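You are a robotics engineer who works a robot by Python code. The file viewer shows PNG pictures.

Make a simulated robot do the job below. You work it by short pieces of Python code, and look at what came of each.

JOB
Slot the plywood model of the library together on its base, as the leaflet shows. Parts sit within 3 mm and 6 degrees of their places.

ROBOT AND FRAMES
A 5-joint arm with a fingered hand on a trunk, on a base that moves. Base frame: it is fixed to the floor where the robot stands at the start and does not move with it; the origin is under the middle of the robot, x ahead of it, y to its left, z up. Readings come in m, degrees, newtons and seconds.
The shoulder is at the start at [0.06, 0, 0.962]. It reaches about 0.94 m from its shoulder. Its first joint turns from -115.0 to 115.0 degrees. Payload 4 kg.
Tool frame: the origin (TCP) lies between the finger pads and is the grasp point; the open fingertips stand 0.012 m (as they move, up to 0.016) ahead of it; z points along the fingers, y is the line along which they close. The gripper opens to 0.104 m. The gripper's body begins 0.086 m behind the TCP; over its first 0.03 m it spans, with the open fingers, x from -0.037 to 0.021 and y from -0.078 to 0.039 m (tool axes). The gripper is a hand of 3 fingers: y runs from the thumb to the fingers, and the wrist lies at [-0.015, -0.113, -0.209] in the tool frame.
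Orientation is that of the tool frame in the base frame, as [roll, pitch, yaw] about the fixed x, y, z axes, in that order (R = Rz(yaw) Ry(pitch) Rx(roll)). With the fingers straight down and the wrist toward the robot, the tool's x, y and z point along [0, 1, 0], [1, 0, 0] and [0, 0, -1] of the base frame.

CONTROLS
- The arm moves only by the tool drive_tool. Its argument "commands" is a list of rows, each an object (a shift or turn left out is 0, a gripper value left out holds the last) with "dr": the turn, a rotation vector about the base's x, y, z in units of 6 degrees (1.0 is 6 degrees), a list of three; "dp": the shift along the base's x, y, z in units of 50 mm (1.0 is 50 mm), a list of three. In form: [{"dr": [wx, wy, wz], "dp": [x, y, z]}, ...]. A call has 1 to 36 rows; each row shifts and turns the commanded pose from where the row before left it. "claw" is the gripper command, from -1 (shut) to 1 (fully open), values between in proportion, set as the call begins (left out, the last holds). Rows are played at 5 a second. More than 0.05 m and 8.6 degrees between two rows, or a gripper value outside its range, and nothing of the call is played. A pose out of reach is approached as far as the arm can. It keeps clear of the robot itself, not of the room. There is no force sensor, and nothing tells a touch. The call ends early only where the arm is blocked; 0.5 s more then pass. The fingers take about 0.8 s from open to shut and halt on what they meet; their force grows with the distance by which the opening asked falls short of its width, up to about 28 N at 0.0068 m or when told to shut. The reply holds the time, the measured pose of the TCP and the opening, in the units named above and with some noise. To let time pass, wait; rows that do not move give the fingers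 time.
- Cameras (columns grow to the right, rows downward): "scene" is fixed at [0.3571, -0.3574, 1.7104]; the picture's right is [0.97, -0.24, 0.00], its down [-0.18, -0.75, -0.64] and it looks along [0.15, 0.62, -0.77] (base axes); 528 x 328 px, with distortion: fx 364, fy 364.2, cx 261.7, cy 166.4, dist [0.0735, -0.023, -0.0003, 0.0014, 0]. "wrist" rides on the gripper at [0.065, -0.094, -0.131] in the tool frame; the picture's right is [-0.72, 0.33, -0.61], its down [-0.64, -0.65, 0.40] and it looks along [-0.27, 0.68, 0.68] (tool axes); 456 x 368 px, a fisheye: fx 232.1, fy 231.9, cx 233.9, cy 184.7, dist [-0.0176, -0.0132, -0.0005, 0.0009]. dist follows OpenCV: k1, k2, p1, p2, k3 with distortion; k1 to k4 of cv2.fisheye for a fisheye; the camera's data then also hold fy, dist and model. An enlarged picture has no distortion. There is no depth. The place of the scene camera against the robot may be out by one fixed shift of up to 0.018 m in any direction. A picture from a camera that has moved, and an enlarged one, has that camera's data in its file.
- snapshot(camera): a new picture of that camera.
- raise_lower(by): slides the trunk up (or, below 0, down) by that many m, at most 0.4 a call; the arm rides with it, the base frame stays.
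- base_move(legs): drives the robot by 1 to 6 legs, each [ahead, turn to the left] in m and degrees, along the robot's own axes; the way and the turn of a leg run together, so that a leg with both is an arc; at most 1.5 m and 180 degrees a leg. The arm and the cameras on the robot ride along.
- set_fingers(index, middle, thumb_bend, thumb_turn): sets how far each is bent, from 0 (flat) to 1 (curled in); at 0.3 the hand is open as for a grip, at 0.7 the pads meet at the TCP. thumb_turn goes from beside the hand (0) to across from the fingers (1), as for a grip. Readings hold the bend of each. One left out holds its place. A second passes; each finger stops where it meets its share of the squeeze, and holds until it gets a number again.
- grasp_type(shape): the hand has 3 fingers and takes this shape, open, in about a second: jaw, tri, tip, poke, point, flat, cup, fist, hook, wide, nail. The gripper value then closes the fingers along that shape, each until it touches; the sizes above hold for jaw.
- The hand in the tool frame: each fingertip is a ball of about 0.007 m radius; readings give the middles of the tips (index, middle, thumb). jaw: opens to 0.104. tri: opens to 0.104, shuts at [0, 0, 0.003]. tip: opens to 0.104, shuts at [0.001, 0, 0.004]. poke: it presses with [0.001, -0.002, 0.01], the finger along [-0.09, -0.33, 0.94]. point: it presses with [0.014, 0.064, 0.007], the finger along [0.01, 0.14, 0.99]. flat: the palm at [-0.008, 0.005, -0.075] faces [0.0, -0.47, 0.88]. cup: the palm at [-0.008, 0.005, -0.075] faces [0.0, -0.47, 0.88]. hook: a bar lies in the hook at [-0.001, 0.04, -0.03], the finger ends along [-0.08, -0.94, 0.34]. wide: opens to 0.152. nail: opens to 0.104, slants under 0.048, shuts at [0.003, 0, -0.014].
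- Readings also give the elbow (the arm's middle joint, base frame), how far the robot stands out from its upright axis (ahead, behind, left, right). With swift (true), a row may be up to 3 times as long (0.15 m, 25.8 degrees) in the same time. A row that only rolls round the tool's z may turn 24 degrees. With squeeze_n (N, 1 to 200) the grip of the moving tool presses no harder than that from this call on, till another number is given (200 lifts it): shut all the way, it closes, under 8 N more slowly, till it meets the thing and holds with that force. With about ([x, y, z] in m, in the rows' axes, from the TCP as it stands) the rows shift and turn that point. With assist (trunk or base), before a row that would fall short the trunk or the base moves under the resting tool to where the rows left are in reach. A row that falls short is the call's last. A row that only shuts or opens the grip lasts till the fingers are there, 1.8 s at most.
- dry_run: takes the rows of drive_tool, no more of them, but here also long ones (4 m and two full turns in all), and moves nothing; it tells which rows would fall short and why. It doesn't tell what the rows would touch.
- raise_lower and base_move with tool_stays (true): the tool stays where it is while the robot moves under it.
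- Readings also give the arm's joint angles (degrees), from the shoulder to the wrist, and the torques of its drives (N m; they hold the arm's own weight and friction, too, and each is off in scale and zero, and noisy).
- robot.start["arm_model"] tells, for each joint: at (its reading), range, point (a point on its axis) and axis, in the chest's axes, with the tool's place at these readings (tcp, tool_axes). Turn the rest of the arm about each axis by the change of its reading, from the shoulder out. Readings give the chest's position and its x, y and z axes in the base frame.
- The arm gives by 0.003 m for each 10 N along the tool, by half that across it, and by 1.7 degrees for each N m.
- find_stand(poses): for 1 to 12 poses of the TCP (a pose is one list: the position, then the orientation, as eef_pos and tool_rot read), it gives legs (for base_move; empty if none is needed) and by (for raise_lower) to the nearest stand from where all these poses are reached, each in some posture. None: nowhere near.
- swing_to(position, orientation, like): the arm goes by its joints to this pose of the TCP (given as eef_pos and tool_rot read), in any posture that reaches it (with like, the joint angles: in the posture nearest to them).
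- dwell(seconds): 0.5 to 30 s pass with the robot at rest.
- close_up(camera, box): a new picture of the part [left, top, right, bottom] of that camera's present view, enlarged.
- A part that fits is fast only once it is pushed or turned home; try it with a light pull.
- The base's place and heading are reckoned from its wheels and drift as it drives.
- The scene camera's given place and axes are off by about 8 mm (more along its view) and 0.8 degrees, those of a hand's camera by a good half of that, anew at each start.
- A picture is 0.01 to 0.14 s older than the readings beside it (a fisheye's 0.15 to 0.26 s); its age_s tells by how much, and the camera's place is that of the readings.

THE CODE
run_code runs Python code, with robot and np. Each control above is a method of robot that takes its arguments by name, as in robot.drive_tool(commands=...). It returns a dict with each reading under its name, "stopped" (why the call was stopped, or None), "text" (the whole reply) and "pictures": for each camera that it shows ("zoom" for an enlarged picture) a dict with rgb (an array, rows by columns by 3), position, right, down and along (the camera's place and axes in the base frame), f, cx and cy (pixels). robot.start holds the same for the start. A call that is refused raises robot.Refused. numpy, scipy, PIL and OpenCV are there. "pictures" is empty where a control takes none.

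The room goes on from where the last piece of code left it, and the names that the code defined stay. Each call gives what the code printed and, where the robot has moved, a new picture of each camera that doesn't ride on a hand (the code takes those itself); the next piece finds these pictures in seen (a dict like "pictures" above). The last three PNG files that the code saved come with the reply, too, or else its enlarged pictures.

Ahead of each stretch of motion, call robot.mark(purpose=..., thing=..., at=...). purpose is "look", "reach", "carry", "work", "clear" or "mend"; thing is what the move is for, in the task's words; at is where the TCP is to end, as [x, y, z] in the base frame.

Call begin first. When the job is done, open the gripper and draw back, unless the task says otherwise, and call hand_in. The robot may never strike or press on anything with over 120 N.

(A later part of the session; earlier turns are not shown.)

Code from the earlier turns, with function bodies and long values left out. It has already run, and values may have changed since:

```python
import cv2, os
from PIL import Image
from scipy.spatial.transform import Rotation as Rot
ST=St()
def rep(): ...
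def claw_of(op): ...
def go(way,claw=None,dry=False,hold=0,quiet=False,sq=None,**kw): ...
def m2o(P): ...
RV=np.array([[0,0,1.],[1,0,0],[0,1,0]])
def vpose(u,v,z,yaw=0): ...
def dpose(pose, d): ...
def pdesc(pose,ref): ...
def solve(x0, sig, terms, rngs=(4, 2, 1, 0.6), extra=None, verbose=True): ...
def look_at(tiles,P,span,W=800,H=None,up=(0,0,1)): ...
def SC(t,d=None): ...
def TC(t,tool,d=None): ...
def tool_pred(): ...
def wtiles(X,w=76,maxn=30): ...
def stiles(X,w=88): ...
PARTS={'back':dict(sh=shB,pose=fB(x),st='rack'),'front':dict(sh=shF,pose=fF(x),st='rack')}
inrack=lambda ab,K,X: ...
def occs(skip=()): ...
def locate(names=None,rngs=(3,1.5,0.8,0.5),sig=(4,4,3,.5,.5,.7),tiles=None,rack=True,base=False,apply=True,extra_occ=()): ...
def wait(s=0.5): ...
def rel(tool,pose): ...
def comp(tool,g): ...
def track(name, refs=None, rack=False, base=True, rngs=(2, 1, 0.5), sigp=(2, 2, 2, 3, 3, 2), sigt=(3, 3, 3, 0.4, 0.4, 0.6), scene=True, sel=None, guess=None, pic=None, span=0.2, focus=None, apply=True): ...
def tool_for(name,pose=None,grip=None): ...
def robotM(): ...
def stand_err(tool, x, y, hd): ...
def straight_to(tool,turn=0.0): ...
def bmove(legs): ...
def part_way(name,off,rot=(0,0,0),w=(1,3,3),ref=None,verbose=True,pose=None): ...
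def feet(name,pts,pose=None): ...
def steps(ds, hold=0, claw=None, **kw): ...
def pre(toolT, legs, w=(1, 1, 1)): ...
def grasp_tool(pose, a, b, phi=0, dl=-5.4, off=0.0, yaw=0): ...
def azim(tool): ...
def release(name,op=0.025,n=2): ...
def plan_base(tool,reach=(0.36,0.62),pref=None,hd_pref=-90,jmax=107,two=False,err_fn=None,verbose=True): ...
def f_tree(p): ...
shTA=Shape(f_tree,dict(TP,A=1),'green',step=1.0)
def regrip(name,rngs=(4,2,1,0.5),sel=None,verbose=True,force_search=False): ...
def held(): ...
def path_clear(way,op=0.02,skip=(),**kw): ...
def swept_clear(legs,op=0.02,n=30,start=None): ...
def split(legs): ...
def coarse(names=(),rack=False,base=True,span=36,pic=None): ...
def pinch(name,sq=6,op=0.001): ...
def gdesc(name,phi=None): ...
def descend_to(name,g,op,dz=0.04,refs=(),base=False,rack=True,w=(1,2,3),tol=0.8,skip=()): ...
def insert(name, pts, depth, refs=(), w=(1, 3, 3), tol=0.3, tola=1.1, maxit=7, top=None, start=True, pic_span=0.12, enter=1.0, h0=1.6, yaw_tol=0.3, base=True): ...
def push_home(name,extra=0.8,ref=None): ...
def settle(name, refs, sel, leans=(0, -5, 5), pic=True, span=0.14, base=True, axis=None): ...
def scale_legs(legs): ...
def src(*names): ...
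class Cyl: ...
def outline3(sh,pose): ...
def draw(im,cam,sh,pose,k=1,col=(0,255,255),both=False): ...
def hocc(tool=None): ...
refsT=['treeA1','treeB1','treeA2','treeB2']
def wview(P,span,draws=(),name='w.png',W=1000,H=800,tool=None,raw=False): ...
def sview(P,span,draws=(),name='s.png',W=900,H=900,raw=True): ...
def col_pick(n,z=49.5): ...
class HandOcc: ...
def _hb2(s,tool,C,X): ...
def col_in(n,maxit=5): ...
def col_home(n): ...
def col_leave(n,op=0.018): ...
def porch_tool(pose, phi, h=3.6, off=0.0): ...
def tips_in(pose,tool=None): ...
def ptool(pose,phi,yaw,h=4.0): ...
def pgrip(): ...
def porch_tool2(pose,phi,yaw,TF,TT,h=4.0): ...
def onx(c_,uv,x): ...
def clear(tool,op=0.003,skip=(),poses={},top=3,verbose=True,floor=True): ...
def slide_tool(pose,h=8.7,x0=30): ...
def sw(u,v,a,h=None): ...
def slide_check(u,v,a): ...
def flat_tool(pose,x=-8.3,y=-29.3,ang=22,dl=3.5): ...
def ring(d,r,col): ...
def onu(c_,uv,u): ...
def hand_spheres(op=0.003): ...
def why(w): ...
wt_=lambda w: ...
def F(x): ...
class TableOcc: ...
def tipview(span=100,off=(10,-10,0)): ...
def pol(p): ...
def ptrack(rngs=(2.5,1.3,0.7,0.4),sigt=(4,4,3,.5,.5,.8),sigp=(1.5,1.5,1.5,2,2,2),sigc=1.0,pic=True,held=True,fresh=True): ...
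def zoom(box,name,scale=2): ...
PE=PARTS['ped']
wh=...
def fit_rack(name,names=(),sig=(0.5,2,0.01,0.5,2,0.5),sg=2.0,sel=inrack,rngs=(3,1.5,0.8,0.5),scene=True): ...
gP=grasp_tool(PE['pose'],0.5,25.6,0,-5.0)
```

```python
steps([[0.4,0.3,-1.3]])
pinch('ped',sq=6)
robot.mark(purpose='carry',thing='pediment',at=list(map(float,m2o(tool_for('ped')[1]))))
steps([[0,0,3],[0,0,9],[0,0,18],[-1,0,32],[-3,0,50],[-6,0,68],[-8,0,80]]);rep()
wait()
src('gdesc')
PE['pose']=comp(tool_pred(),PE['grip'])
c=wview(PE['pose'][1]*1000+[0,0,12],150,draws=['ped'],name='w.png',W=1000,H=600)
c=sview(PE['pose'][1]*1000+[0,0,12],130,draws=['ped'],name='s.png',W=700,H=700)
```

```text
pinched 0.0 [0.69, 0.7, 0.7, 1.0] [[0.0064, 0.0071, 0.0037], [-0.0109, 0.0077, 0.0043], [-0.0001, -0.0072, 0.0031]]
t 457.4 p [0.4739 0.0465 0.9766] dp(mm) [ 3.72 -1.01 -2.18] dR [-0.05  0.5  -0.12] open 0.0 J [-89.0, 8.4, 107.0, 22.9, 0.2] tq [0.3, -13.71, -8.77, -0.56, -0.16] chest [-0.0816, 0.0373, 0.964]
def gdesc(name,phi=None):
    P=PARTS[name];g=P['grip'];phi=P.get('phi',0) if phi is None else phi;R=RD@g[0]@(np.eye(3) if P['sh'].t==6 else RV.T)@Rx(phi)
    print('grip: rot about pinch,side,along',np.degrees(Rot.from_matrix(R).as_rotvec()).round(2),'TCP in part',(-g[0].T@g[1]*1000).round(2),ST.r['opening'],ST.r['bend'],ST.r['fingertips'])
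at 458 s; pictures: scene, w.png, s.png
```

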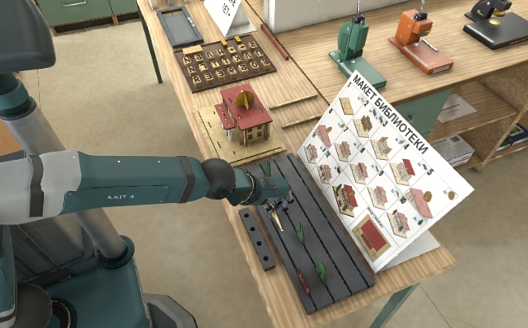

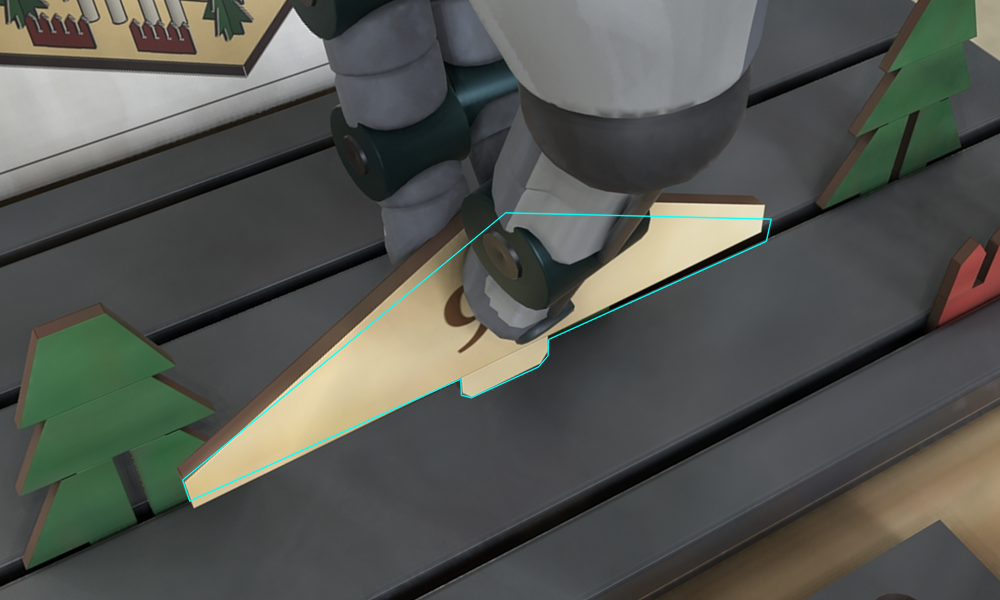

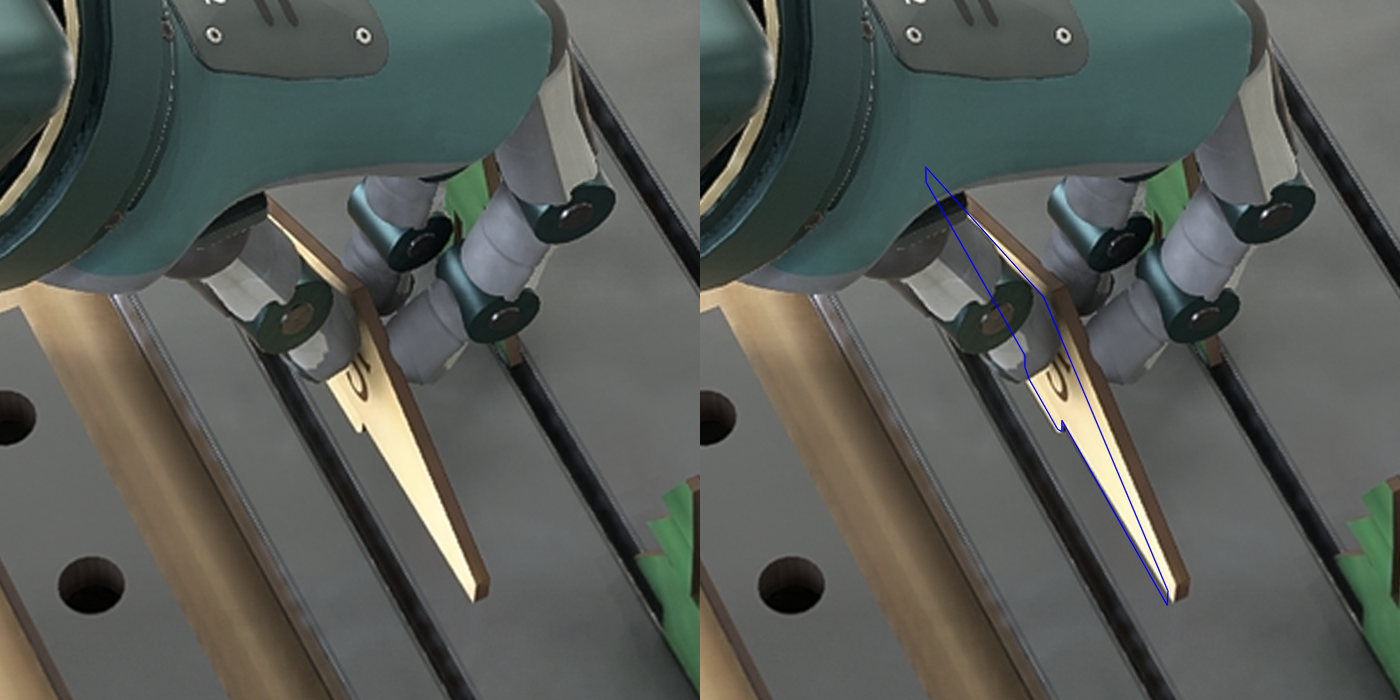

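```python
def fit_held(name,names,rngs=(4,2.5,1.5,0.8,0.5),sg=1.0,sigp=(1,2,2,3,4,3),sel=None,pic=True,span=None,fresh=True):
    Pp=PARTS[name];sh=Pp['sh'];p0=dict(sh.par);tool=tool_pred();ps=comp(tool,Pp['grip'])
    if fresh:ST.wt=wtiles(outline3(sh,ps));ST.stl=stiles(outline3(sh,ps))
    wt,stl=ST.wt,ST.stl;pr=lambda x:dict(p0,**{k:float(v) for k,v in zip(names,x[6:])});oc=hocc()
    def pp(x):
        Rr=Rot.from_rotvec(np.radians(x[3:6])).as_matrix();return (Rr@ps[0],tool[1]+Rr@(ps[1]-tool[1])+x[:3]/1000)
    T=[dict(name='w',tiles=wt,cam=lambda x,t:TC(t,tool),sh=sh,pose=pp,sel=sel,occ=oc,thr=4),dict(name='s',tiles=stl,cam=lambda x,t:SC(t),sh=sh,pose=pp,sel=sel,occ=oc,thr=4,w=0.5)]
    if names:
        for t in T:t['par']=pr
    x,sd=solve(np.r_[np.zeros(6),[p0[k] for k in names]],np.r_[sigp,[sg]*len(names)],T,rngs=rngs);Pp['pose']=pp(x);Pp['grip']=rel(tool,Pp['pose'])
    print(name,'moved',x[:6].round(2),{k:round(float(v),2) for k,v in zip(names,x[6:])},sd.round(2));gdesc(name)
    if pic:
        ims=[];fc=Pp['pose'][1]+Pp['pose'][0]@np.r_[sh.ab.mean(0),0]/1000;sp=span or np.ptp(sh.ab,axis=0).max()/1000*1.3
        for tls in([TC(t,tool) for t in wt],[SC(t) for t in stl]):
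            c=look_at(tls,fc,sp,800,650);im=c['rgb'].copy();draw(im,c,sh,Pp['pose']);ims.append(im)
        Image.fromarray(np.hstack(ims)).save('t.png')
tool=locate(refsT,rack=True,extra_occ=[(PE['sh'],PE['pose'])]+hocc())
fit_held('ped',['W','he','H','bt'])
fit_held('ped',['W','he','H','bt','tw','c2'],rngs=(1.5,0.8,0.5),fresh=False)
```

```text
treeA1:263/0.32 treeB1:171/0.34 treeA2:0/0.00 treeB2:192/0.37 rack:646/0.94
tool moved vs prediction [-0.78 -0.59  0.2   0.07  0.17 -0.13] sd [0.06 0.05 0.07 0.02 0.04 0.02] 
 tool in M [ -43.22 -389.96  103.35] rot [ 0.08 -4.76  0.08]
w:137/0.04 s:146/0.06
ped moved [ 2.15  0.28 -0.38 -0.9   3.58  1.42] {'W': 104.13, 'he': 5.98, 'H': 31.68, 'bt': 5.45} [0.25 0.14 0.24 0.29 0.58 0.22 0.18 0.11 0.44 0.1 ]
grip: rot about pinch,side,along [-0.82  8.74  1.31] TCP in part [ 0.67 25.67 -2.49] 0.0 [0.69, 0.7, 0.7, 1.0] [[0.0065, 0.0064, 0.0048], [-0.0109, 0.0077, 0.0043], [-0.0001, -0.0072, 0.0031]]
w:137/0.04 s:146/0.08
ped moved [ 0.08 -0.   -0.03 -0.03  0.14 -0.02] {'W': 104.14, 'he': 5.96, 'H': 31.59, 'bt': 5.43, 'tw': 8.02, 'c2': 1.73} [0.27 0.21 0.34 0.44 0.62 0.31 0.21 0.11 0.44 0.11 0.16 0.22]
grip: rot about pinch,side,along [-0.85  8.88  1.29] TCP in part [ 0.68 25.7  -2.57] 0.0 [0.69, 0.7, 0.7, 1.0] [[0.0065, 0.0064, 0.0048], [-0.0109, 0.0077, 0.0043], [-0.0001, -0.0072, 0.0031]]
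at 458 s; pictures: t.png
```

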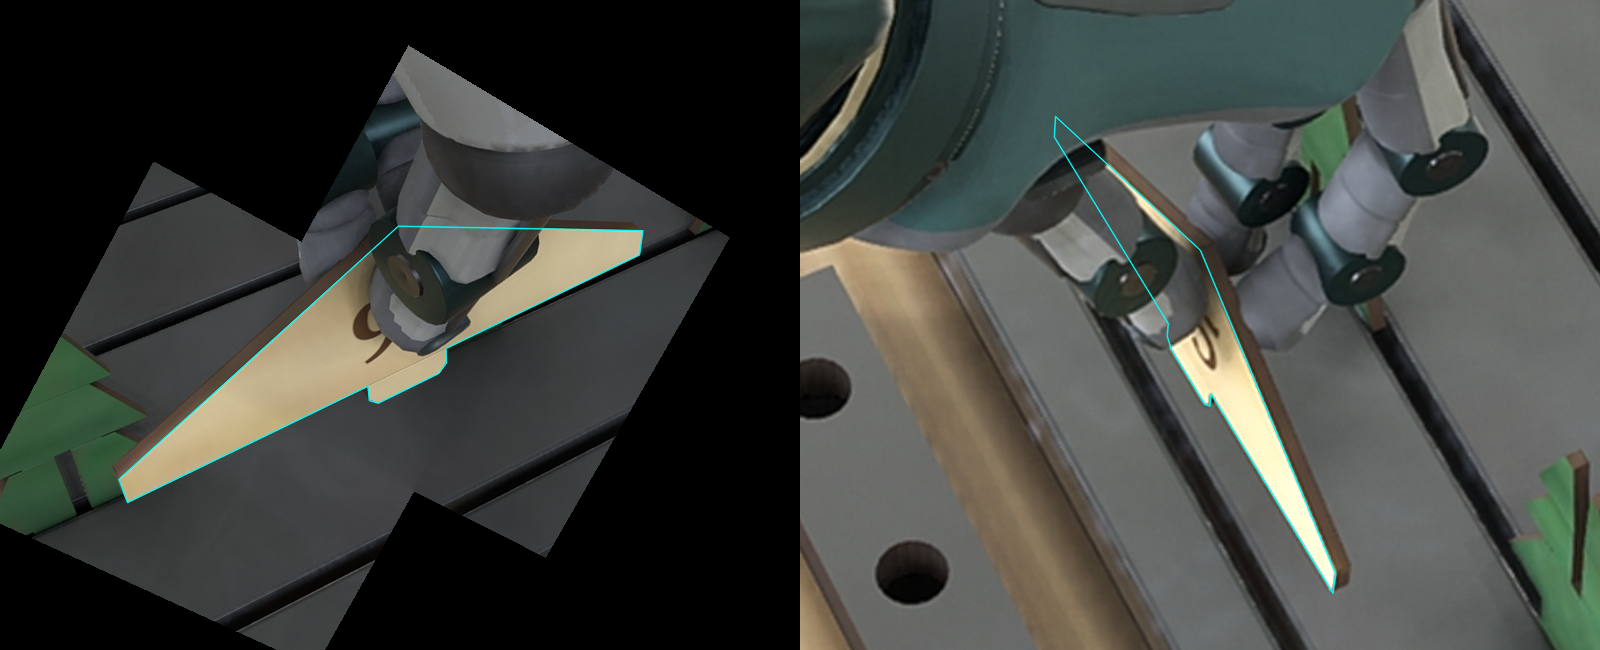

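```python
PE['sh'].par.update(W=104,he=6,H=31.8,bt=5.5);PE['sh'].build();PE['ref']=(0,-5.5,0)
T_=tool_for('ped');print(azim(T_));clear(T_,0.003,skip=['ped']);clear(T_,0.009,skip=['ped'])
legs=plan_base(T_,reach=(0.36,0.5),jmax=99)
hov=tool_for('ped',dpose(PE['goal'],[-30,0,36,0,0,0]));w_=pre(hov,legs)
c1=path_clear([w_],0.003);c2=swept_clear(legs,0.003,start=w_)
if min(c1,c2)>15:
    go([w_],v=0.035,quiet=True);bmove(split(scale_legs(legs)))
    tool=coarse(['roof','porch'],span=21);regrip('ped')
    print('stand',stand_err(tool_for('ped'),*robotM()))
    c=wview((-45,0,85),170,draws=['ped','porch','roof'],name='w.png',W=1000,H=700)
```

```text
(np.float64(-1.5818846509451348), np.float64(46.013440843522616))
  clearance [(4.6, 'roof', 'middle0'), (7.7, 'domeB', 'middle1'), (13.5, 'porch', 'thumb0')]
  clearance [(3.6, 'roof', 'middle0'), (6.7, 'domeB', 'middle1'), (13.1, 'porch', 'thumb0')]
legs [[-0.407, -0.539]] cost 0.02 from [ -0.593  -0.348 -88.927] to [ -0.599   0.059 -89.467] err,reach,J1 [ -0.      0.415 -88.016] margins leg/table/back [0.222, 0.251, 0.061]
   arm path hand clearance (48.2, [-45.0, -391.0, 106.0]) part (48.2, 'treeA2', [-45.0, -391.0, 106.0]) largest u -45
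   drive hand clearance (44.9, [-67.0, 0.0, 129.0]) part (31.7, 'porch', [-67.0, -67.0, 129.0]) largest u -61
base planned [ -0.5991   0.0527 -89.4668] reckoned [ -0.5998   0.0452 -88.9907]
t 461.9 p [0.4136 0.4228 1.0014] dp(mm) [ 3.64 -1.98 -3.38] dR [-0.34  0.72  0.06] open 0.0 J [-87.8, 2.4, 111.8, 20.1, 0.9] tq [0.07, -12.52, -8.59, -0.72, -0.1] chest [-0.1251, 0.428, 0.963]
coarse shift [-6.   1.5  0. ] peak 8356 next 5111
roof:223/0.35 porch:203/0.13 base:430/0.14
tool moved vs prediction [ 1.65 -0.6  -1.42  0.03  0.43  0.53] sd [0.04 0.05 0.04 0.02 0.02 0.01] 
 tool in M [-71.76  -7.79 127.93] rot [ 0.76 -8.59 -1.53]
score 0.60 grip: rot about pinch,side,along [1.27 3.02 4.22] TCP in part [ 1.11 25.49 -1.66] 0.0 [0.7, 0.69, 0.7, 1.0] [[0.0055, 0.006, 0.004], [-0.0109, 0.0077, 0.0043], [-0.0001, -0.0072, 0.0031]]
stand (np.float64(-9.374934615543452), np.float64(0.43890003541927003), np.float64(-91.14369889022578))
at 462 s; pictures: scene, g.png, w.png
```

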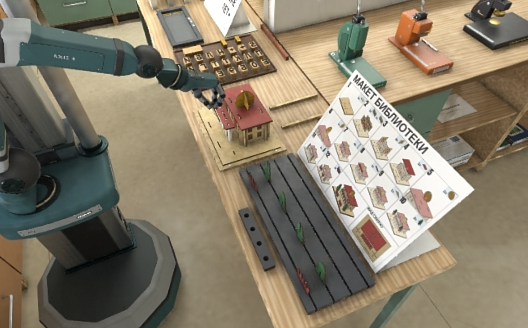

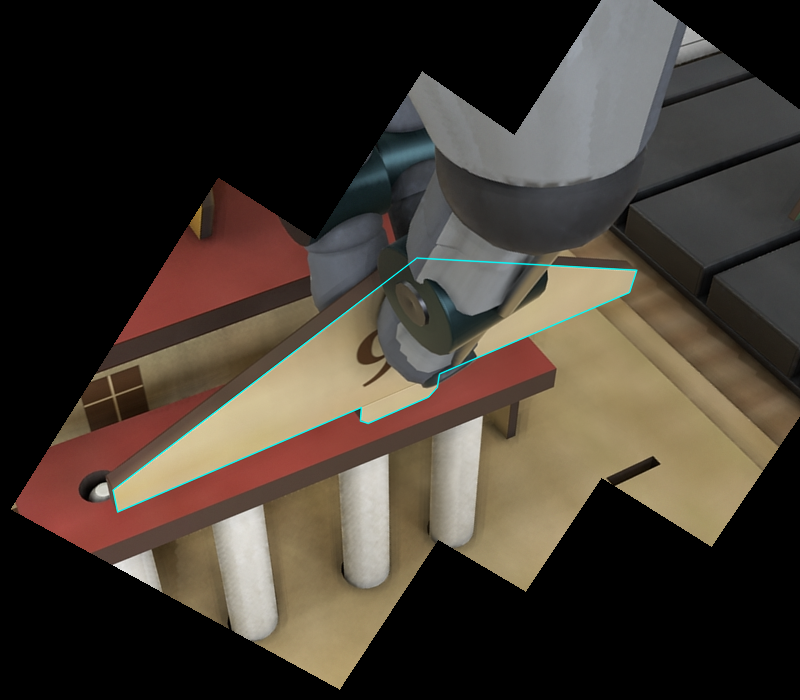

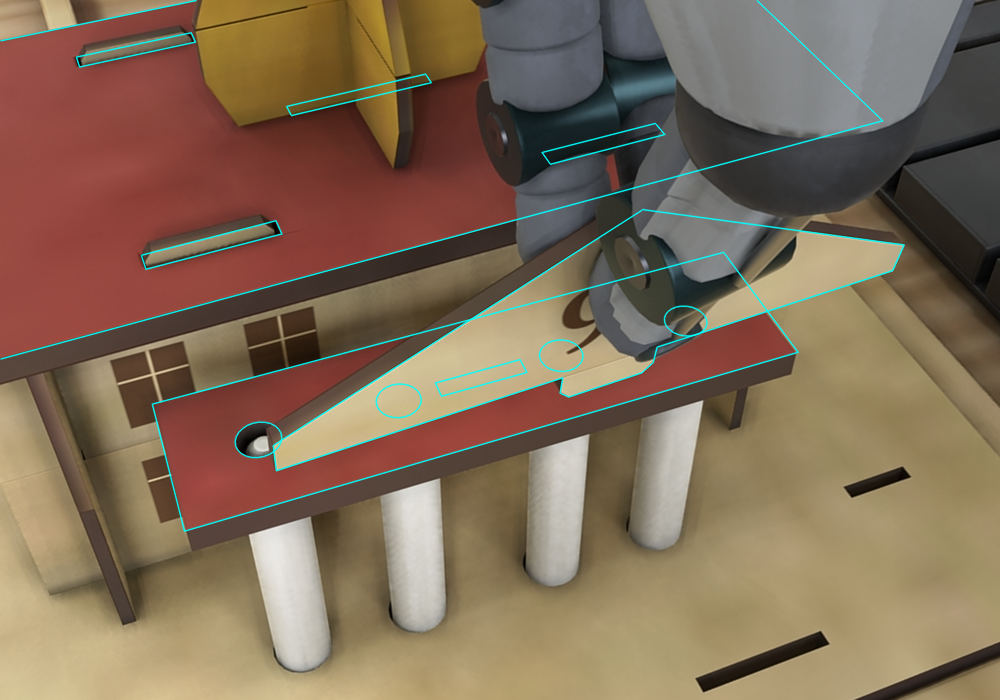

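```python
fit_held('ped',[],rngs=(2,1.2,0.7,0.4),sigp=(1,1,1,2,2,2))
T_=tool_for('ped');print(azim(T_),stand_err(T_,*robotM()));clear(T_,0.003,skip=['ped']);clear(T_,0.009,skip=['ped'])
w_=part_way('ped',[0,0,8],w=(1,3,3));w_=part_way('ped',[0,0,8],w=(2,3,2))
print(straight_to(T_))
```

```text
w:119/0.05 s:84/0.25
ped moved [-0.14  0.15  0.1  -0.33 -0.14 -0.26] {} [0.26 0.15 0.36 0.53 0.14 0.45]
grip: rot about pinch,side,along [0.91 2.88 4.01] TCP in part [ 0.95 25.38 -1.54] 0.0 [0.7, 0.69, 0.7, 1.0] [[0.0055, 0.006, 0.004], [-0.0109, 0.0077, 0.0043], [-0.0001, -0.0072, 0.0031]]
(np.float64(-6.289704296369087), np.float64(40.058250048482485)) (np.float64(-8.499494033629261), np.float64(0.43935663057630897), np.float64(-90.88920758385785))
  clearance [(2.7, 'roof', 'middle0'), (6.4, 'domeB', 'middle1'), (13.4, 'front', 'middle0')]
  clearance [(1.9, 'roof', 'middle0'), (5.8, 'domeB', 'middle1'), (12.8, 'front', 'middle0')]
plan: off [0, 0, 8] orientation left over [4.71 0.01 0.41] th,ga 139.46 6.16
plan: off [0, 0, 8] orientation left over [3.13 0.   2.49] th,ga 139.36 3.73
from [ -0.605   0.041 -88.463] leg -0.0655 0.0 to [ -0.606   0.107 -88.463] err,reach,J1 [ -0.      0.443 -82.39 ]
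[(np.float64(-0.0655142717149373), 0.0)]
at 462 s; pictures: t.png
```

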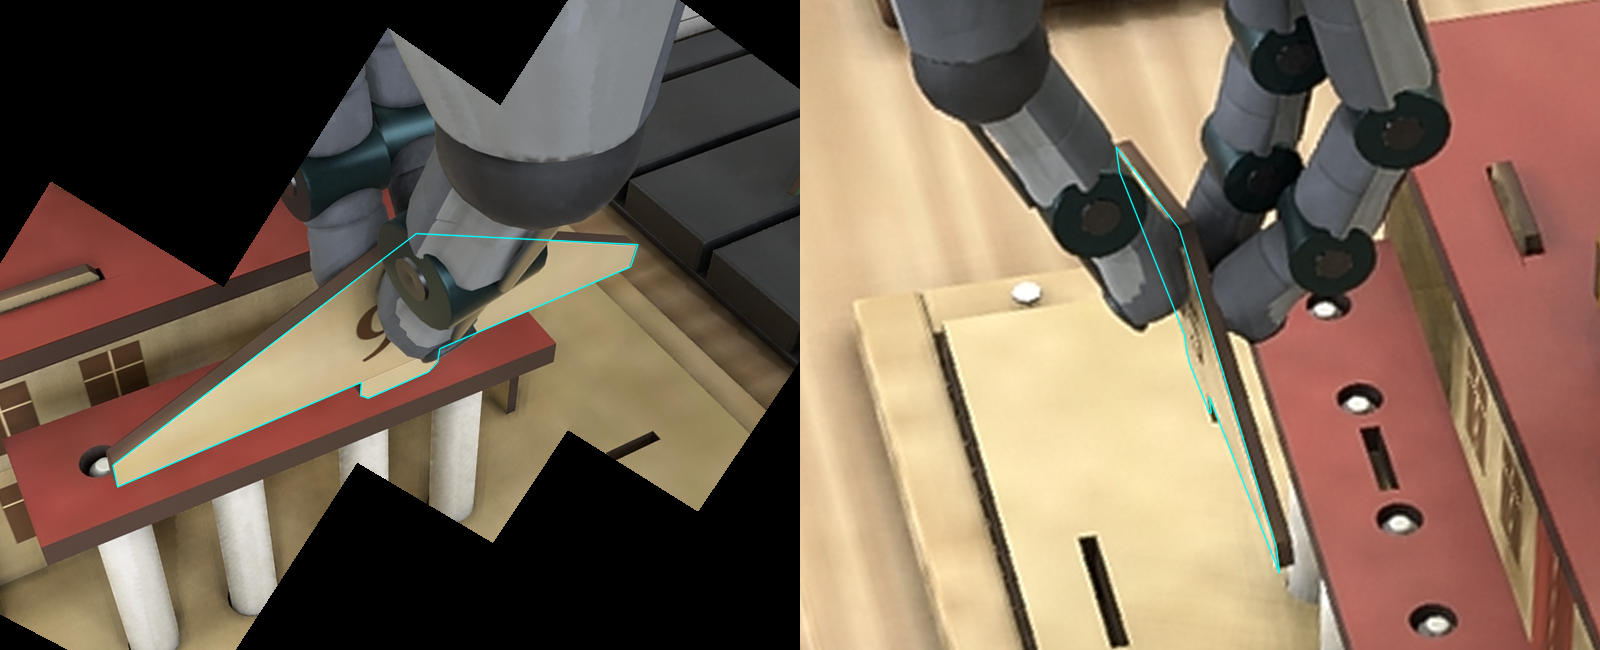

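```python
legs=[(-0.062,0.0)]
if swept_clear(legs,0.003)>15:
    bmove(legs)
    w_=part_way('ped',[-3,0,5.5+13],w=(1,3,3))
    if path_clear([w_],0.003)>5:
        go([w_],v=0.03);wait();regrip('ped')
        selP=lambda ab,K,X:X[:,2]>0.069
        track('ped',refs=['porch','roof'],sel=selP,rngs=(3,2,1.3,0.7,0.4),pic=True,span=0.13,focus=PE['goal'][1]+[0,0,0.015])
        ptsP=[(-6.3,-5.5,0),(6.3,-5.5,0)];feet('ped',ptsP)
```

```text
drive hand clearance (47.7, [-72.0, 7.0, 128.0]) part (32.7, 'porch', [-72.0, -6.0, 128.0]) largest u -72
base planned [ -0.6062   0.1032 -88.4634] reckoned [ -0.6057   0.104  -88.4919]
t 463.8 p [0.4055 0.4849 1.0014] dp(mm) [ 2.04 -2.01 -3.38] dR [-0.34  0.62  0.28] open 0.0 J [-87.8, 2.4, 111.8, 20.1, 0.9] tq [0.03, -12.46, -8.56, -0.73, -0.09] chest [-0.1316, 0.4904, 0.9639]
plan: off [-3, 0, 18.5] orientation left over [ 0.17 -0.    0.02] th,ga 139.21 -0.8
   arm path hand clearance (13.1, [-39.0, 1.0, 112.0]) part (11.5, 'porch', [-39.0, 1.0, 112.0]) largest u -39
t 465.1 p [0.4451 0.4352 0.983 ] dp(mm) [ 3.47 -0.7  -5.38] dR [-0.18  0.49  0.14] open 0.0 J [-82.5, 11.3, 101.5, 26.9, -1.1] tq [0.42, -15.36, -8.1, -0.69, -0.14] chest [-0.1316, 0.4904, 0.9639]
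score 0.65 grip: rot about pinch,side,along [1.31 2.98 4.15] TCP in part [ 1.05 25.31 -1.54] 0.0 [0.7, 0.69, 0.7, 1.0] [[0.0055, 0.006, 0.004], [-0.0109, 0.0077, 0.0043], [-0.0001, -0.0072, 0.0031]]
w:177/0.07 s:126/0.08 porch:236/0.29 roof:240/0.13 base:196/0.24
tool vs pred [-0.68 -0.07 -1.05 -0.16 -0.14 -0.19]  part vs pred [ 0.05 -0.   -0.03  0.04  0.05 -0.01] sd [0.1  0.07 0.14 0.19 0.09 0.13]
tool M [-39.94   0.52 110.48] rot [-0.99 -3.15 -5.42] | part [-3.61 -0.07 17.48  0.45 -0.02 -0.04] (from goal)
  offsets from goal at [(-6.3, -5.5, 0), (6.3, -5.5, 0)] : [[-3.61, -0.03, 17.43], [-3.6, -0.03, 17.53]]
at 466 s; pictures: scene, g.png, t.png
```

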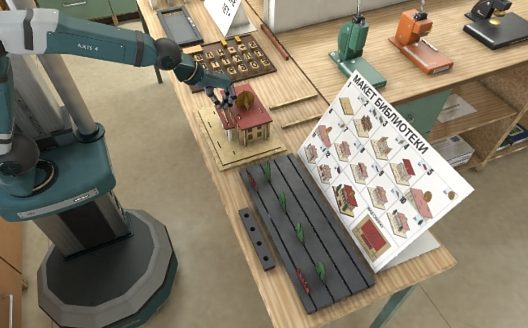

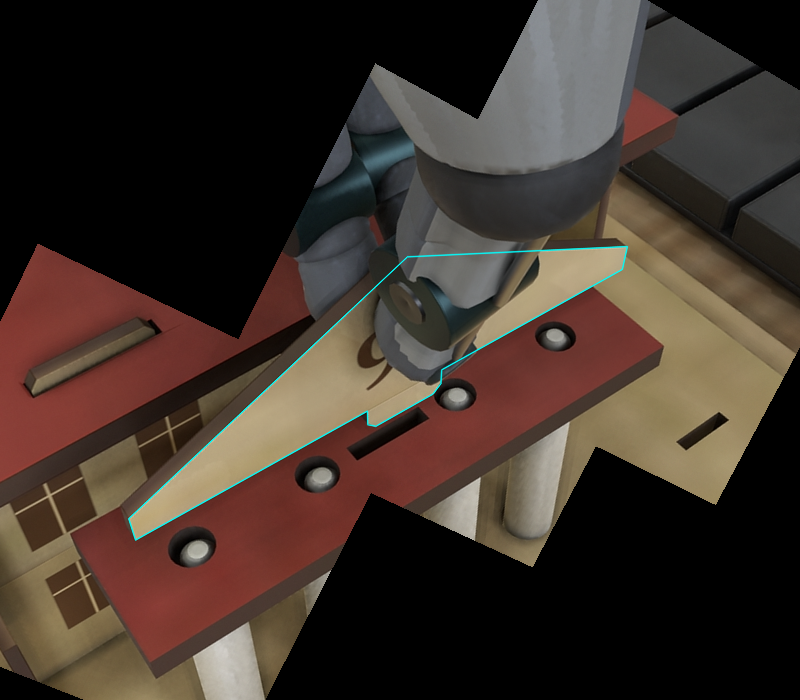

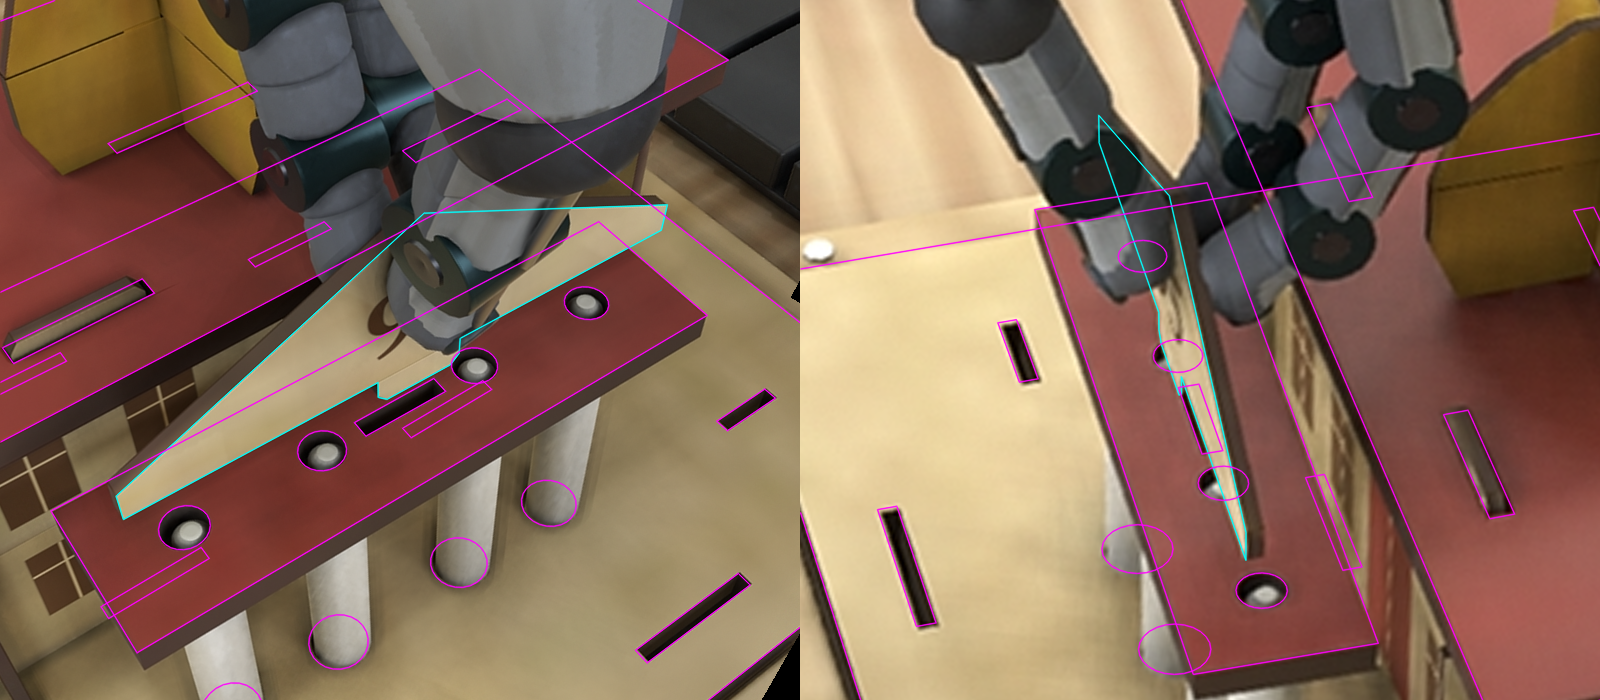

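```python
def refit(name,sel=None,sig=(1,1,0.5,0.5,0.5,1),last=None,rngs=(1.5,0.8,0.4)):
    L_=last or ST.last;Pp=PARTS[name];ps=Pp['pose'];pp=lambda x:dpose(ps,x);hn=held();oc=occs([name])+hocc()+([(PARTS[hn]['sh'],PARTS[hn]['pose'])] if hn else [])
    stl=stiles(outline3(Pp['sh'],ps))
    T=[dict(name='w',tiles=L_['wt'],cam=lambda x,t:TC(t,L_['tool']),sh=Pp['sh'],pose=pp,sel=sel,occ=oc),dict(name='s',tiles=stl,cam=lambda x,t:SC(t),sh=Pp['sh'],pose=pp,sel=sel,occ=oc)]
    x,sd=solve(np.zeros(6),sig,T,rngs=rngs);Pp['pose']=pp(x);print(name,'moved',x.round(2),'from goal',pdesc(Pp['pose'],Pp['goal']))
refit('porch')
PE['goal']=comp(PARTS['porch']['pose'],rel(PARTS['porch']['goal'],vpose(-35,0,67.2)))
go([part_way('ped',[0,0,5.5+7],verbose=False),part_way('ped',[0,0,5.5+1.6])],v=0.012,blend=0.004,quiet=True)
ok=insert('ped',ptsP,5.5,refs=['porch','roof'],start=False,maxit=3,tola=0.9,pic_span=0.08);print(ok)
```

```text
w:231/0.18 s:196/0.16
porch moved [-0.04 -0.05 -0.05  0.16  0.37  0.12] from goal [ 0.29 -0.38  0.4   0.09  0.24 -1.1 ]
plan: off [0, 0, 7.1] orientation left over [ 0.23 -0.    0.02] th,ga 139.59 -0.97
w:181/0.05 s:121/0.07 porch:213/0.21 roof:243/0.09 base:193/0.21
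tool vs pred [ 0.08  0.52  0.71 -0.06  0.06  0.13]  part vs pred [-0.07  0.02  0.02 -0.03 -0.1  -0.  ] sd [0.11 0.07 0.17 0.24 0.09 0.16]
tool M [-36.1    1.05 100.77] rot [-1.14 -2.72 -5.09] | part [ 0.02  0.48  7.84  0.13 -0.04  0.15] (from goal)
>> it 0 across [-0.   -0.03] along 0.50 height [2.32 2.35]
w:166/0.06 s:115/0.07 porch:209/0.20 roof:244/0.11 base:196/0.25
tool vs pred [ 0.21  0.42  0.31 -0.02  0.03  0.03]  part vs pred [ 0.09  0.01 -0.1  -0.04  0.04 -0.03] sd [0.11 0.07 0.17 0.21 0.1  0.14]
tool M [-35.88   1.07  96.93] rot [-1.15 -2.69 -5.1 ] | part [0.3  0.48 3.9  0.08 0.03 0.11] (from goal)
>> it 1 across [0.28 0.26] along 0.50 height [-1.61 -1.59]
True
at 469 s; pictures: scene, t.png
```

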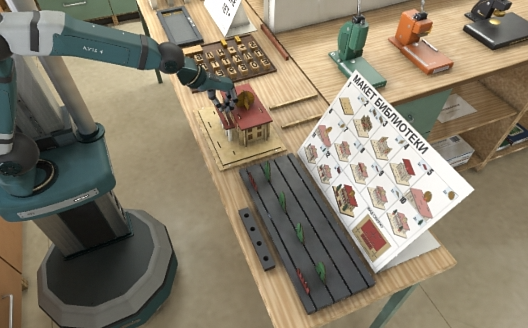

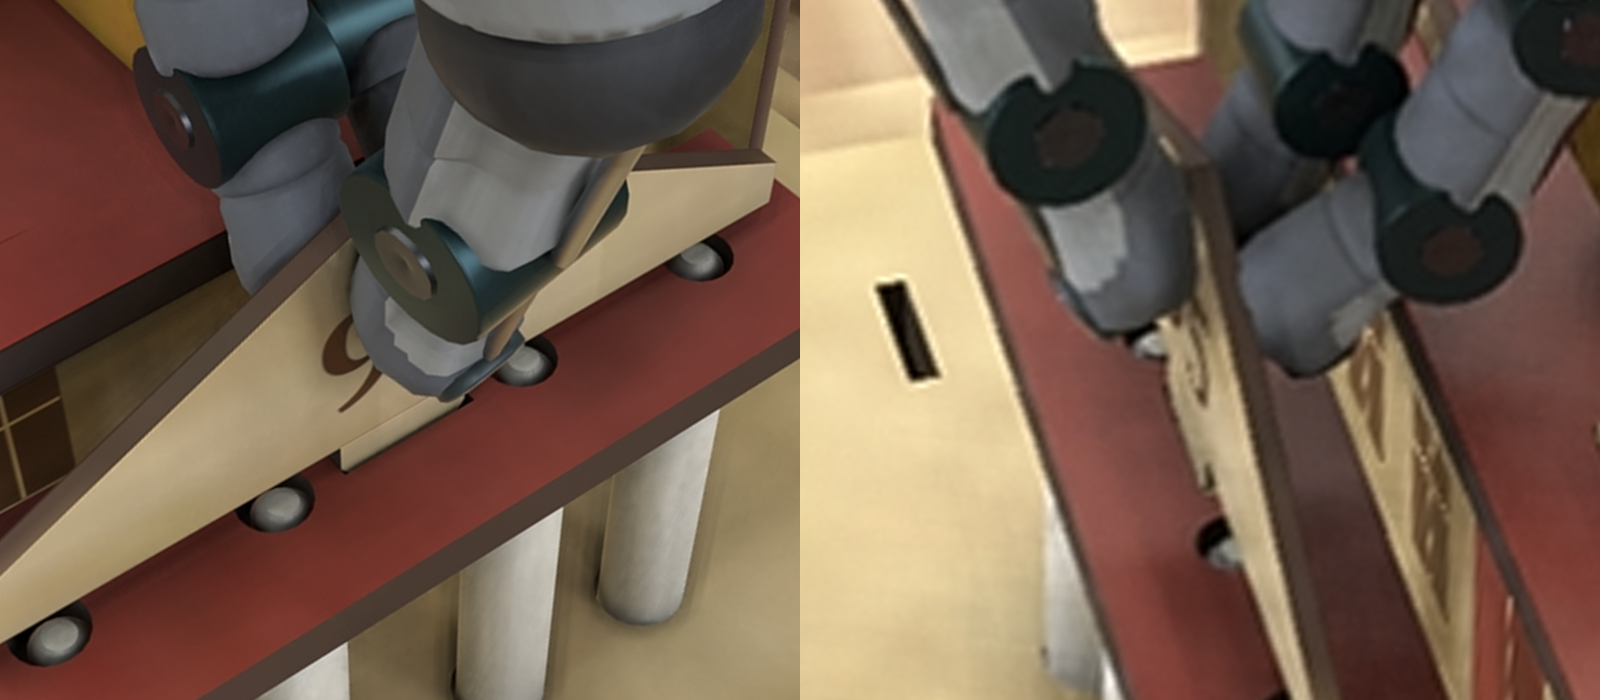

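```python
push_home('ped',extra=0.5)
wait();track('ped',refs=['porch','roof'],sel=selP,rngs=(2,1.3,0.7,0.4),pic='raw',span=0.12,focus=PE['goal'][1]+[0,0,0.012])
t=tool_pred()
for op in(0.003,0.009,0.012):clear(t,op,skip=['ped'])
```

```text
push [-0.31 -0.44 -4.4 ]
w:84/0.05 s:54/0.07 porch:146/0.93 roof:245/0.14 base:196/0.36
tool vs pred [ 0.76  0.39  0.5  -0.01 -0.05  0.05]  part vs pred [-0.04 -0.03  0.06 -0.09 -0.06  0.05] sd [0.15 0.09 0.25 0.3  0.2  0.19]
tool M [-35.43   1.02  93.03] rot [-1.16 -2.74 -5.1 ] | part [ 0.76  0.36  0.06 -0.02 -0.08  0.16] (from goal)
  clearance [(2.3, 'roof', 'middle0'), (5.5, 'domeB', 'middle1'), (12.9, 'front', 'middle0')]
  clearance [(1.4, 'roof', 'middle0'), (4.9, 'domeB', 'middle1'), (12.3, 'front', 'middle0')]
  clearance [(0.2, 'roof', 'index0'), (4.7, 'domeB', 'middle1'), (11.9, 'front', 'middle0')]
at 470 s; pictures: scene, t.png
```

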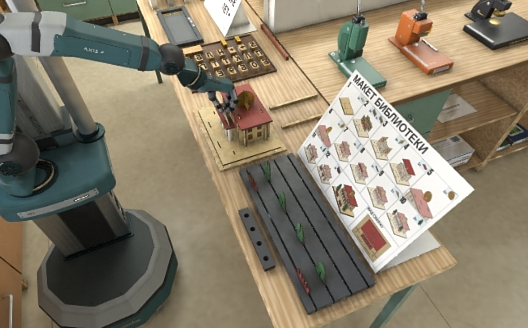

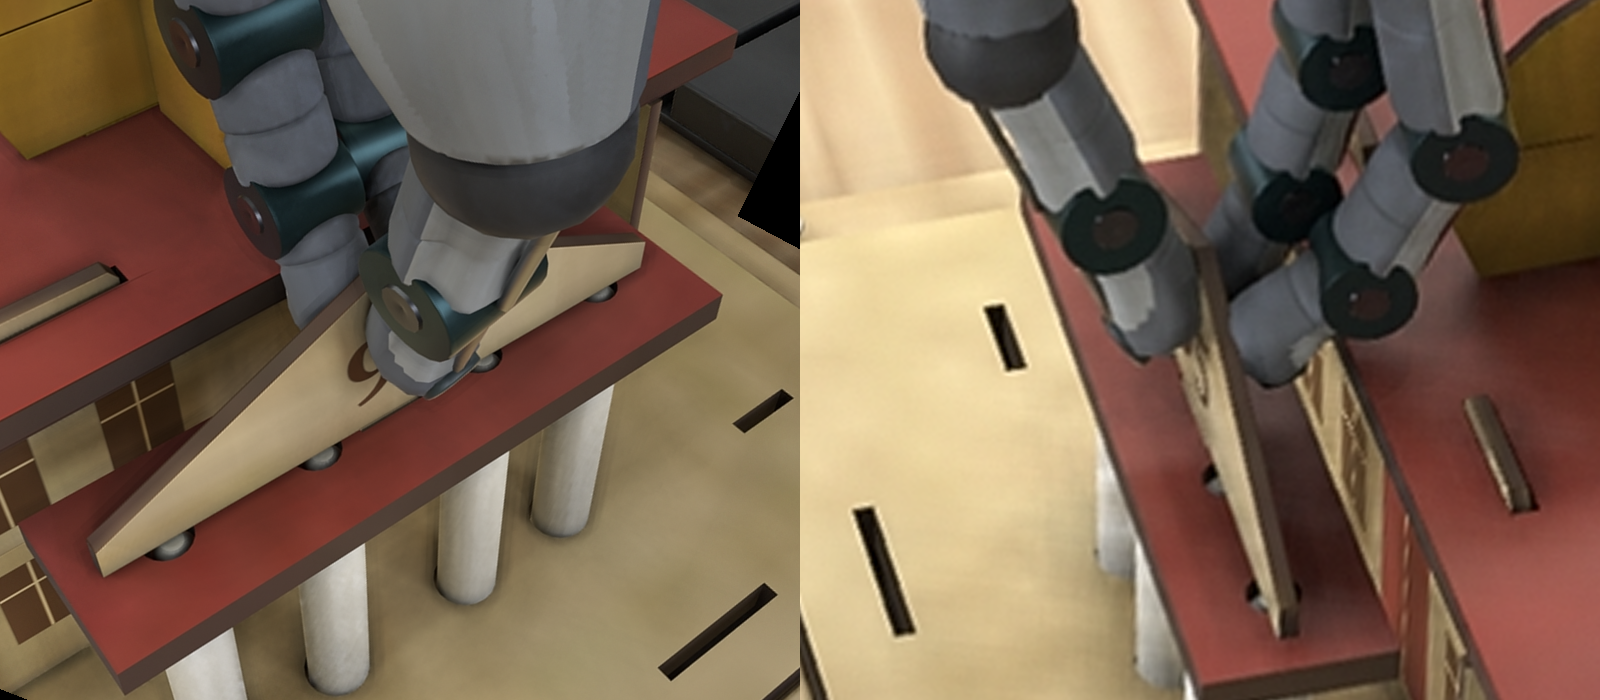

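```python
release('pediment',op=0.012,n=2);PE['st']='placed'
steps([[0.3,0,2],[0.5,0,7],[0.5,0,15],[-1,0,25],[-6,0,36],[-12,0,43]]);rep()
wait()
settle('ped',['roof'],selP,leans=(0,),pic=False)
ST.last=dict(tool=tool_pred(),wt=wtiles(outline3(PARTS['porch']['sh'],PARTS['porch']['pose'])));refit('porch')
print('ped from nominal',pdesc(PE['pose'],vpose(-35,0,67.2)))
c=wview((-35,0,70),170,draws=['ped','porch'],name='w.png',W=900,H=650)
```

```text
t 472.9 p [0.4369 0.4328 1.0084] dp(mm) [ 3.71 -1.57 -4.  ] dR [-0.37  0.51  0.37] open 0.0127 J [-82.5, 8.9, 100.1, 31.0, -1.5] tq [-0.25, -14.05, -9.04, -0.56, -0.1] chest [-0.1316, 0.4904, 0.9639]
roof:243/0.35 base:569/0.13
tool moved vs prediction [-1.13 -0.27  0.18  0.34  0.05  0.21] sd [0.05 0.06 0.04 0.02 0.02 0.01] 
 tool in M [-48.57   0.75 136.21] rot [-0.82 -2.68 -5.02]
ped scores [187] from goal [ 0.95  0.37 -0.05  0.39  0.21  1.19]
w:189/0.05 s:181/0.12
porch moved [ 0.65 -0.12 -0.03 -0.07  0.09  0.74] from goal [ 0.94 -0.5   0.37  0.02  0.33 -0.36]
ped from nominal [ 1.25 -0.02  0.35  0.47  0.45  0.09]
at 473 s; pictures: scene, w.png
```

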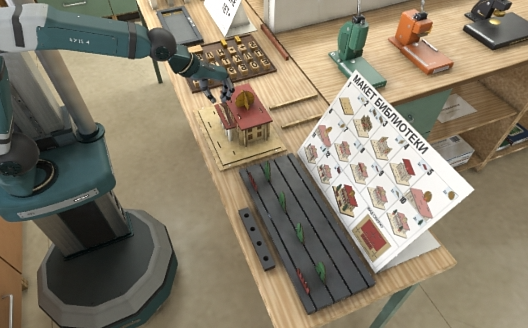

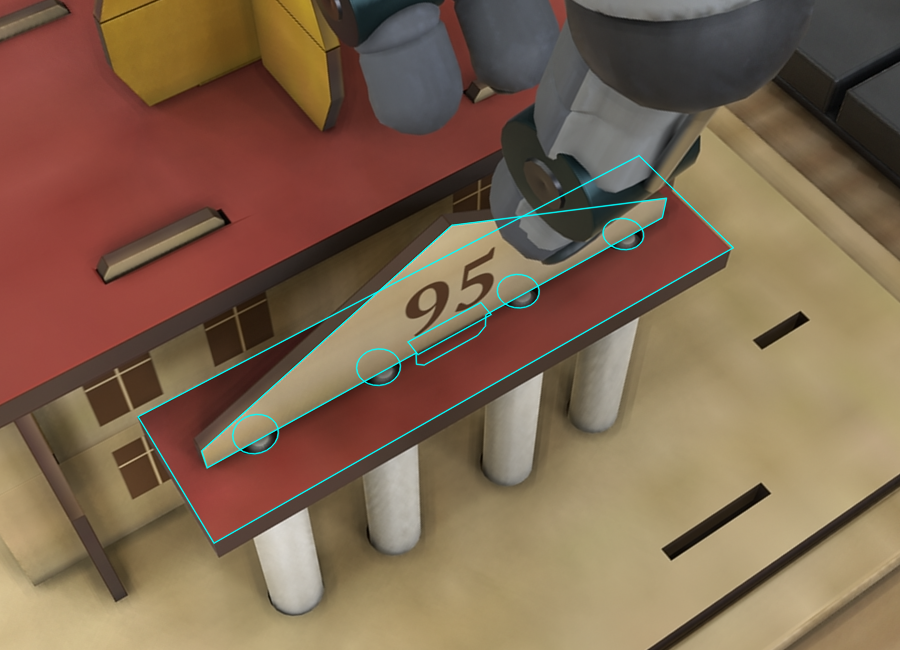

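```python
from matplotlib.path import Path as MP
def margin2d(sh,pts):
    poly=np.array(sh.f(sh.par)[0],float) if hasattr(sh,'f') else None
    A=poly;B=np.roll(poly,-1,0);out=[]
    for p in np.atleast_2d(pts):
        d=B-A;t=np.clip(((p-A)*d).sum(1)/np.maximum((d*d).sum(1),1e-9),0,1);dist=np.linalg.norm(A+t[:,None]*d-p,axis=1).min()
        out.append(dist if cv2.pointPolygonTest(poly.astype(np.float32),(float(p[0]),float(p[1])),False)>0 else -dist)
    return np.array(out)
print([k for k in vars(shTA)])
```

```text
Traceback (most recent call last):
  File "code208", line 1, in <module>
    from matplotlib.path import Path as MP
ModuleNotFoundError: No module named 'matplotlib'
at 473 s; pictures: none, as the robot has not moved
```

```python
def margin2d(poly,pts):
    A=np.array(poly,float);B=np.roll(A,-1,0);out=[]
    for p in np.atleast_2d(pts):
        d=B-A;t=np.clip(((p-A)*d).sum(1)/np.maximum((d*d).sum(1),1e-9),0,1);dist=np.linalg.norm(A+t[:,None]*d-p,axis=1).min()
        out.append(dist if cv2.pointPolygonTest(A.astype(np.float32),(float(p[0]),float(p[1])),False)>0 else -dist)
    return np.array(out)
TIPS=np.array([[6.2,8.3,3.8],[-10.9,8.3,4.2],[0,-8.3,3.1]])/1000
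def contacts(pose,g,tips=TIPS): return ((g[1]+tips@g[0].T-pose[1])@pose[0]*1000)[:,:2]
polyA=f_tree(PARTS['treeA1']['sh'].par)[0];polyB=f_tree(PARTS['treeB1']['sh'].par)[0]
PARTS['treeA1']['goal']=vpose(-43,98.05,0);PARTS['treeA2']['goal']=vpose(-43,-98.05,0)
import time;t0=time.time()
def cl(g,op,skip): return clear(g,op,skip=skip,verbose=False)
for n,phis in(('treeA1',(0,-10,-20,-30)),('treeA2',(0,10,20,30))):
    Pp=PARTS[n]
    for phi in phis:
        best=[]
        for b in range(20,66,3):
            for a in np.arange(-10,12.1,2):
                g=grasp_tool(Pp['goal'],a,b,phi,-5);m=margin2d(polyA,contacts(Pp['goal'],g)).min()
                if m<3:continue
                best.append((min(cl(g,0.012,[n]),cl((g[0],g[1]+[0,0,0.01]),0.003,[n])),round(m,1),a,b))
        best.sort(reverse=True);print(n,phi,best[:4])
print(time.time()-t0)
```

```text
treeA1 0 [(-11.2, np.float64(3.0), np.float64(6.0), 44), (-11.4, np.float64(6.2), np.float64(2.0), 32), (-11.4, np.float64(4.9), np.float64(4.0), 32), (-11.4, np.float64(4.6), np.float64(2.0), 35)]
treeA1 -10 [(-1.0, np.float64(3.7), np.float64(12.0), 23), (-3.0, np.float64(5.1), np.float64(10.0), 23), (-3.0, np.float64(3.9), np.float64(10.0), 26), (-5.0, np.float64(5.6), np.float64(8.0), 26)]
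treeA1 -20 [(6.9, np.float64(4.2), np.float64(12.0), 23), (6.4, np.float64(3.3), np.float64(12.0), 26), (5.0, np.float64(4.2), np.float64(10.0), 23), (4.4, np.float64(5.0), np.float64(10.0), 26)]
treeA1 -30 [(10.4, np.float64(4.5), np.float64(12.0), 26), (10.4, np.float64(3.4), np.float64(12.0), 23), (8.8, np.float64(6.2), np.float64(10.0), 26), (8.8, np.float64(4.4), np.float64(10.0), 29)]
treeA2 0 [(-5.8, np.float64(4.1), np.float64(2.0), 20), (-5.8, np.float64(3.6), np.float64(4.0), 20), (-5.8, np.float64(3.1), np.float64(8.0), 20), (-5.8, np.float64(3.1), np.float64(6.0), 20)]
treeA2 10 [(-0.1, np.float64(3.8), np.float64(-8.0), 23), (-2.0, np.float64(3.9), np.float64(-6.0), 23), (-2.4, np.float64(4.0), np.float64(-6.0), 26), (-3.8, np.float64(3.9), np.float64(-4.0), 23)]
treeA2 20 [(6.5, np.float64(4.1), np.float64(-8.0), 26), (4.6, np.float64(5.2), np.float64(-6.0), 26), (3.8, np.float64(4.2), np.float64(-6.0), 29), (2.8, np.float64(5.2), np.float64(-4.0), 26)]
treeA2 30 [(11.8, np.float64(4.4), np.float64(-8.0), 29), (11.1, np.float64(3.7), np.float64(-6.0), 26), (11.1, np.float64(3.7), np.float64(-8.0), 26), (11.1, np.float64(3.7), np.float64(-10.0), 26)]
6.074780464172363
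at 473 s; pictures: none, as the robot has not moved
```

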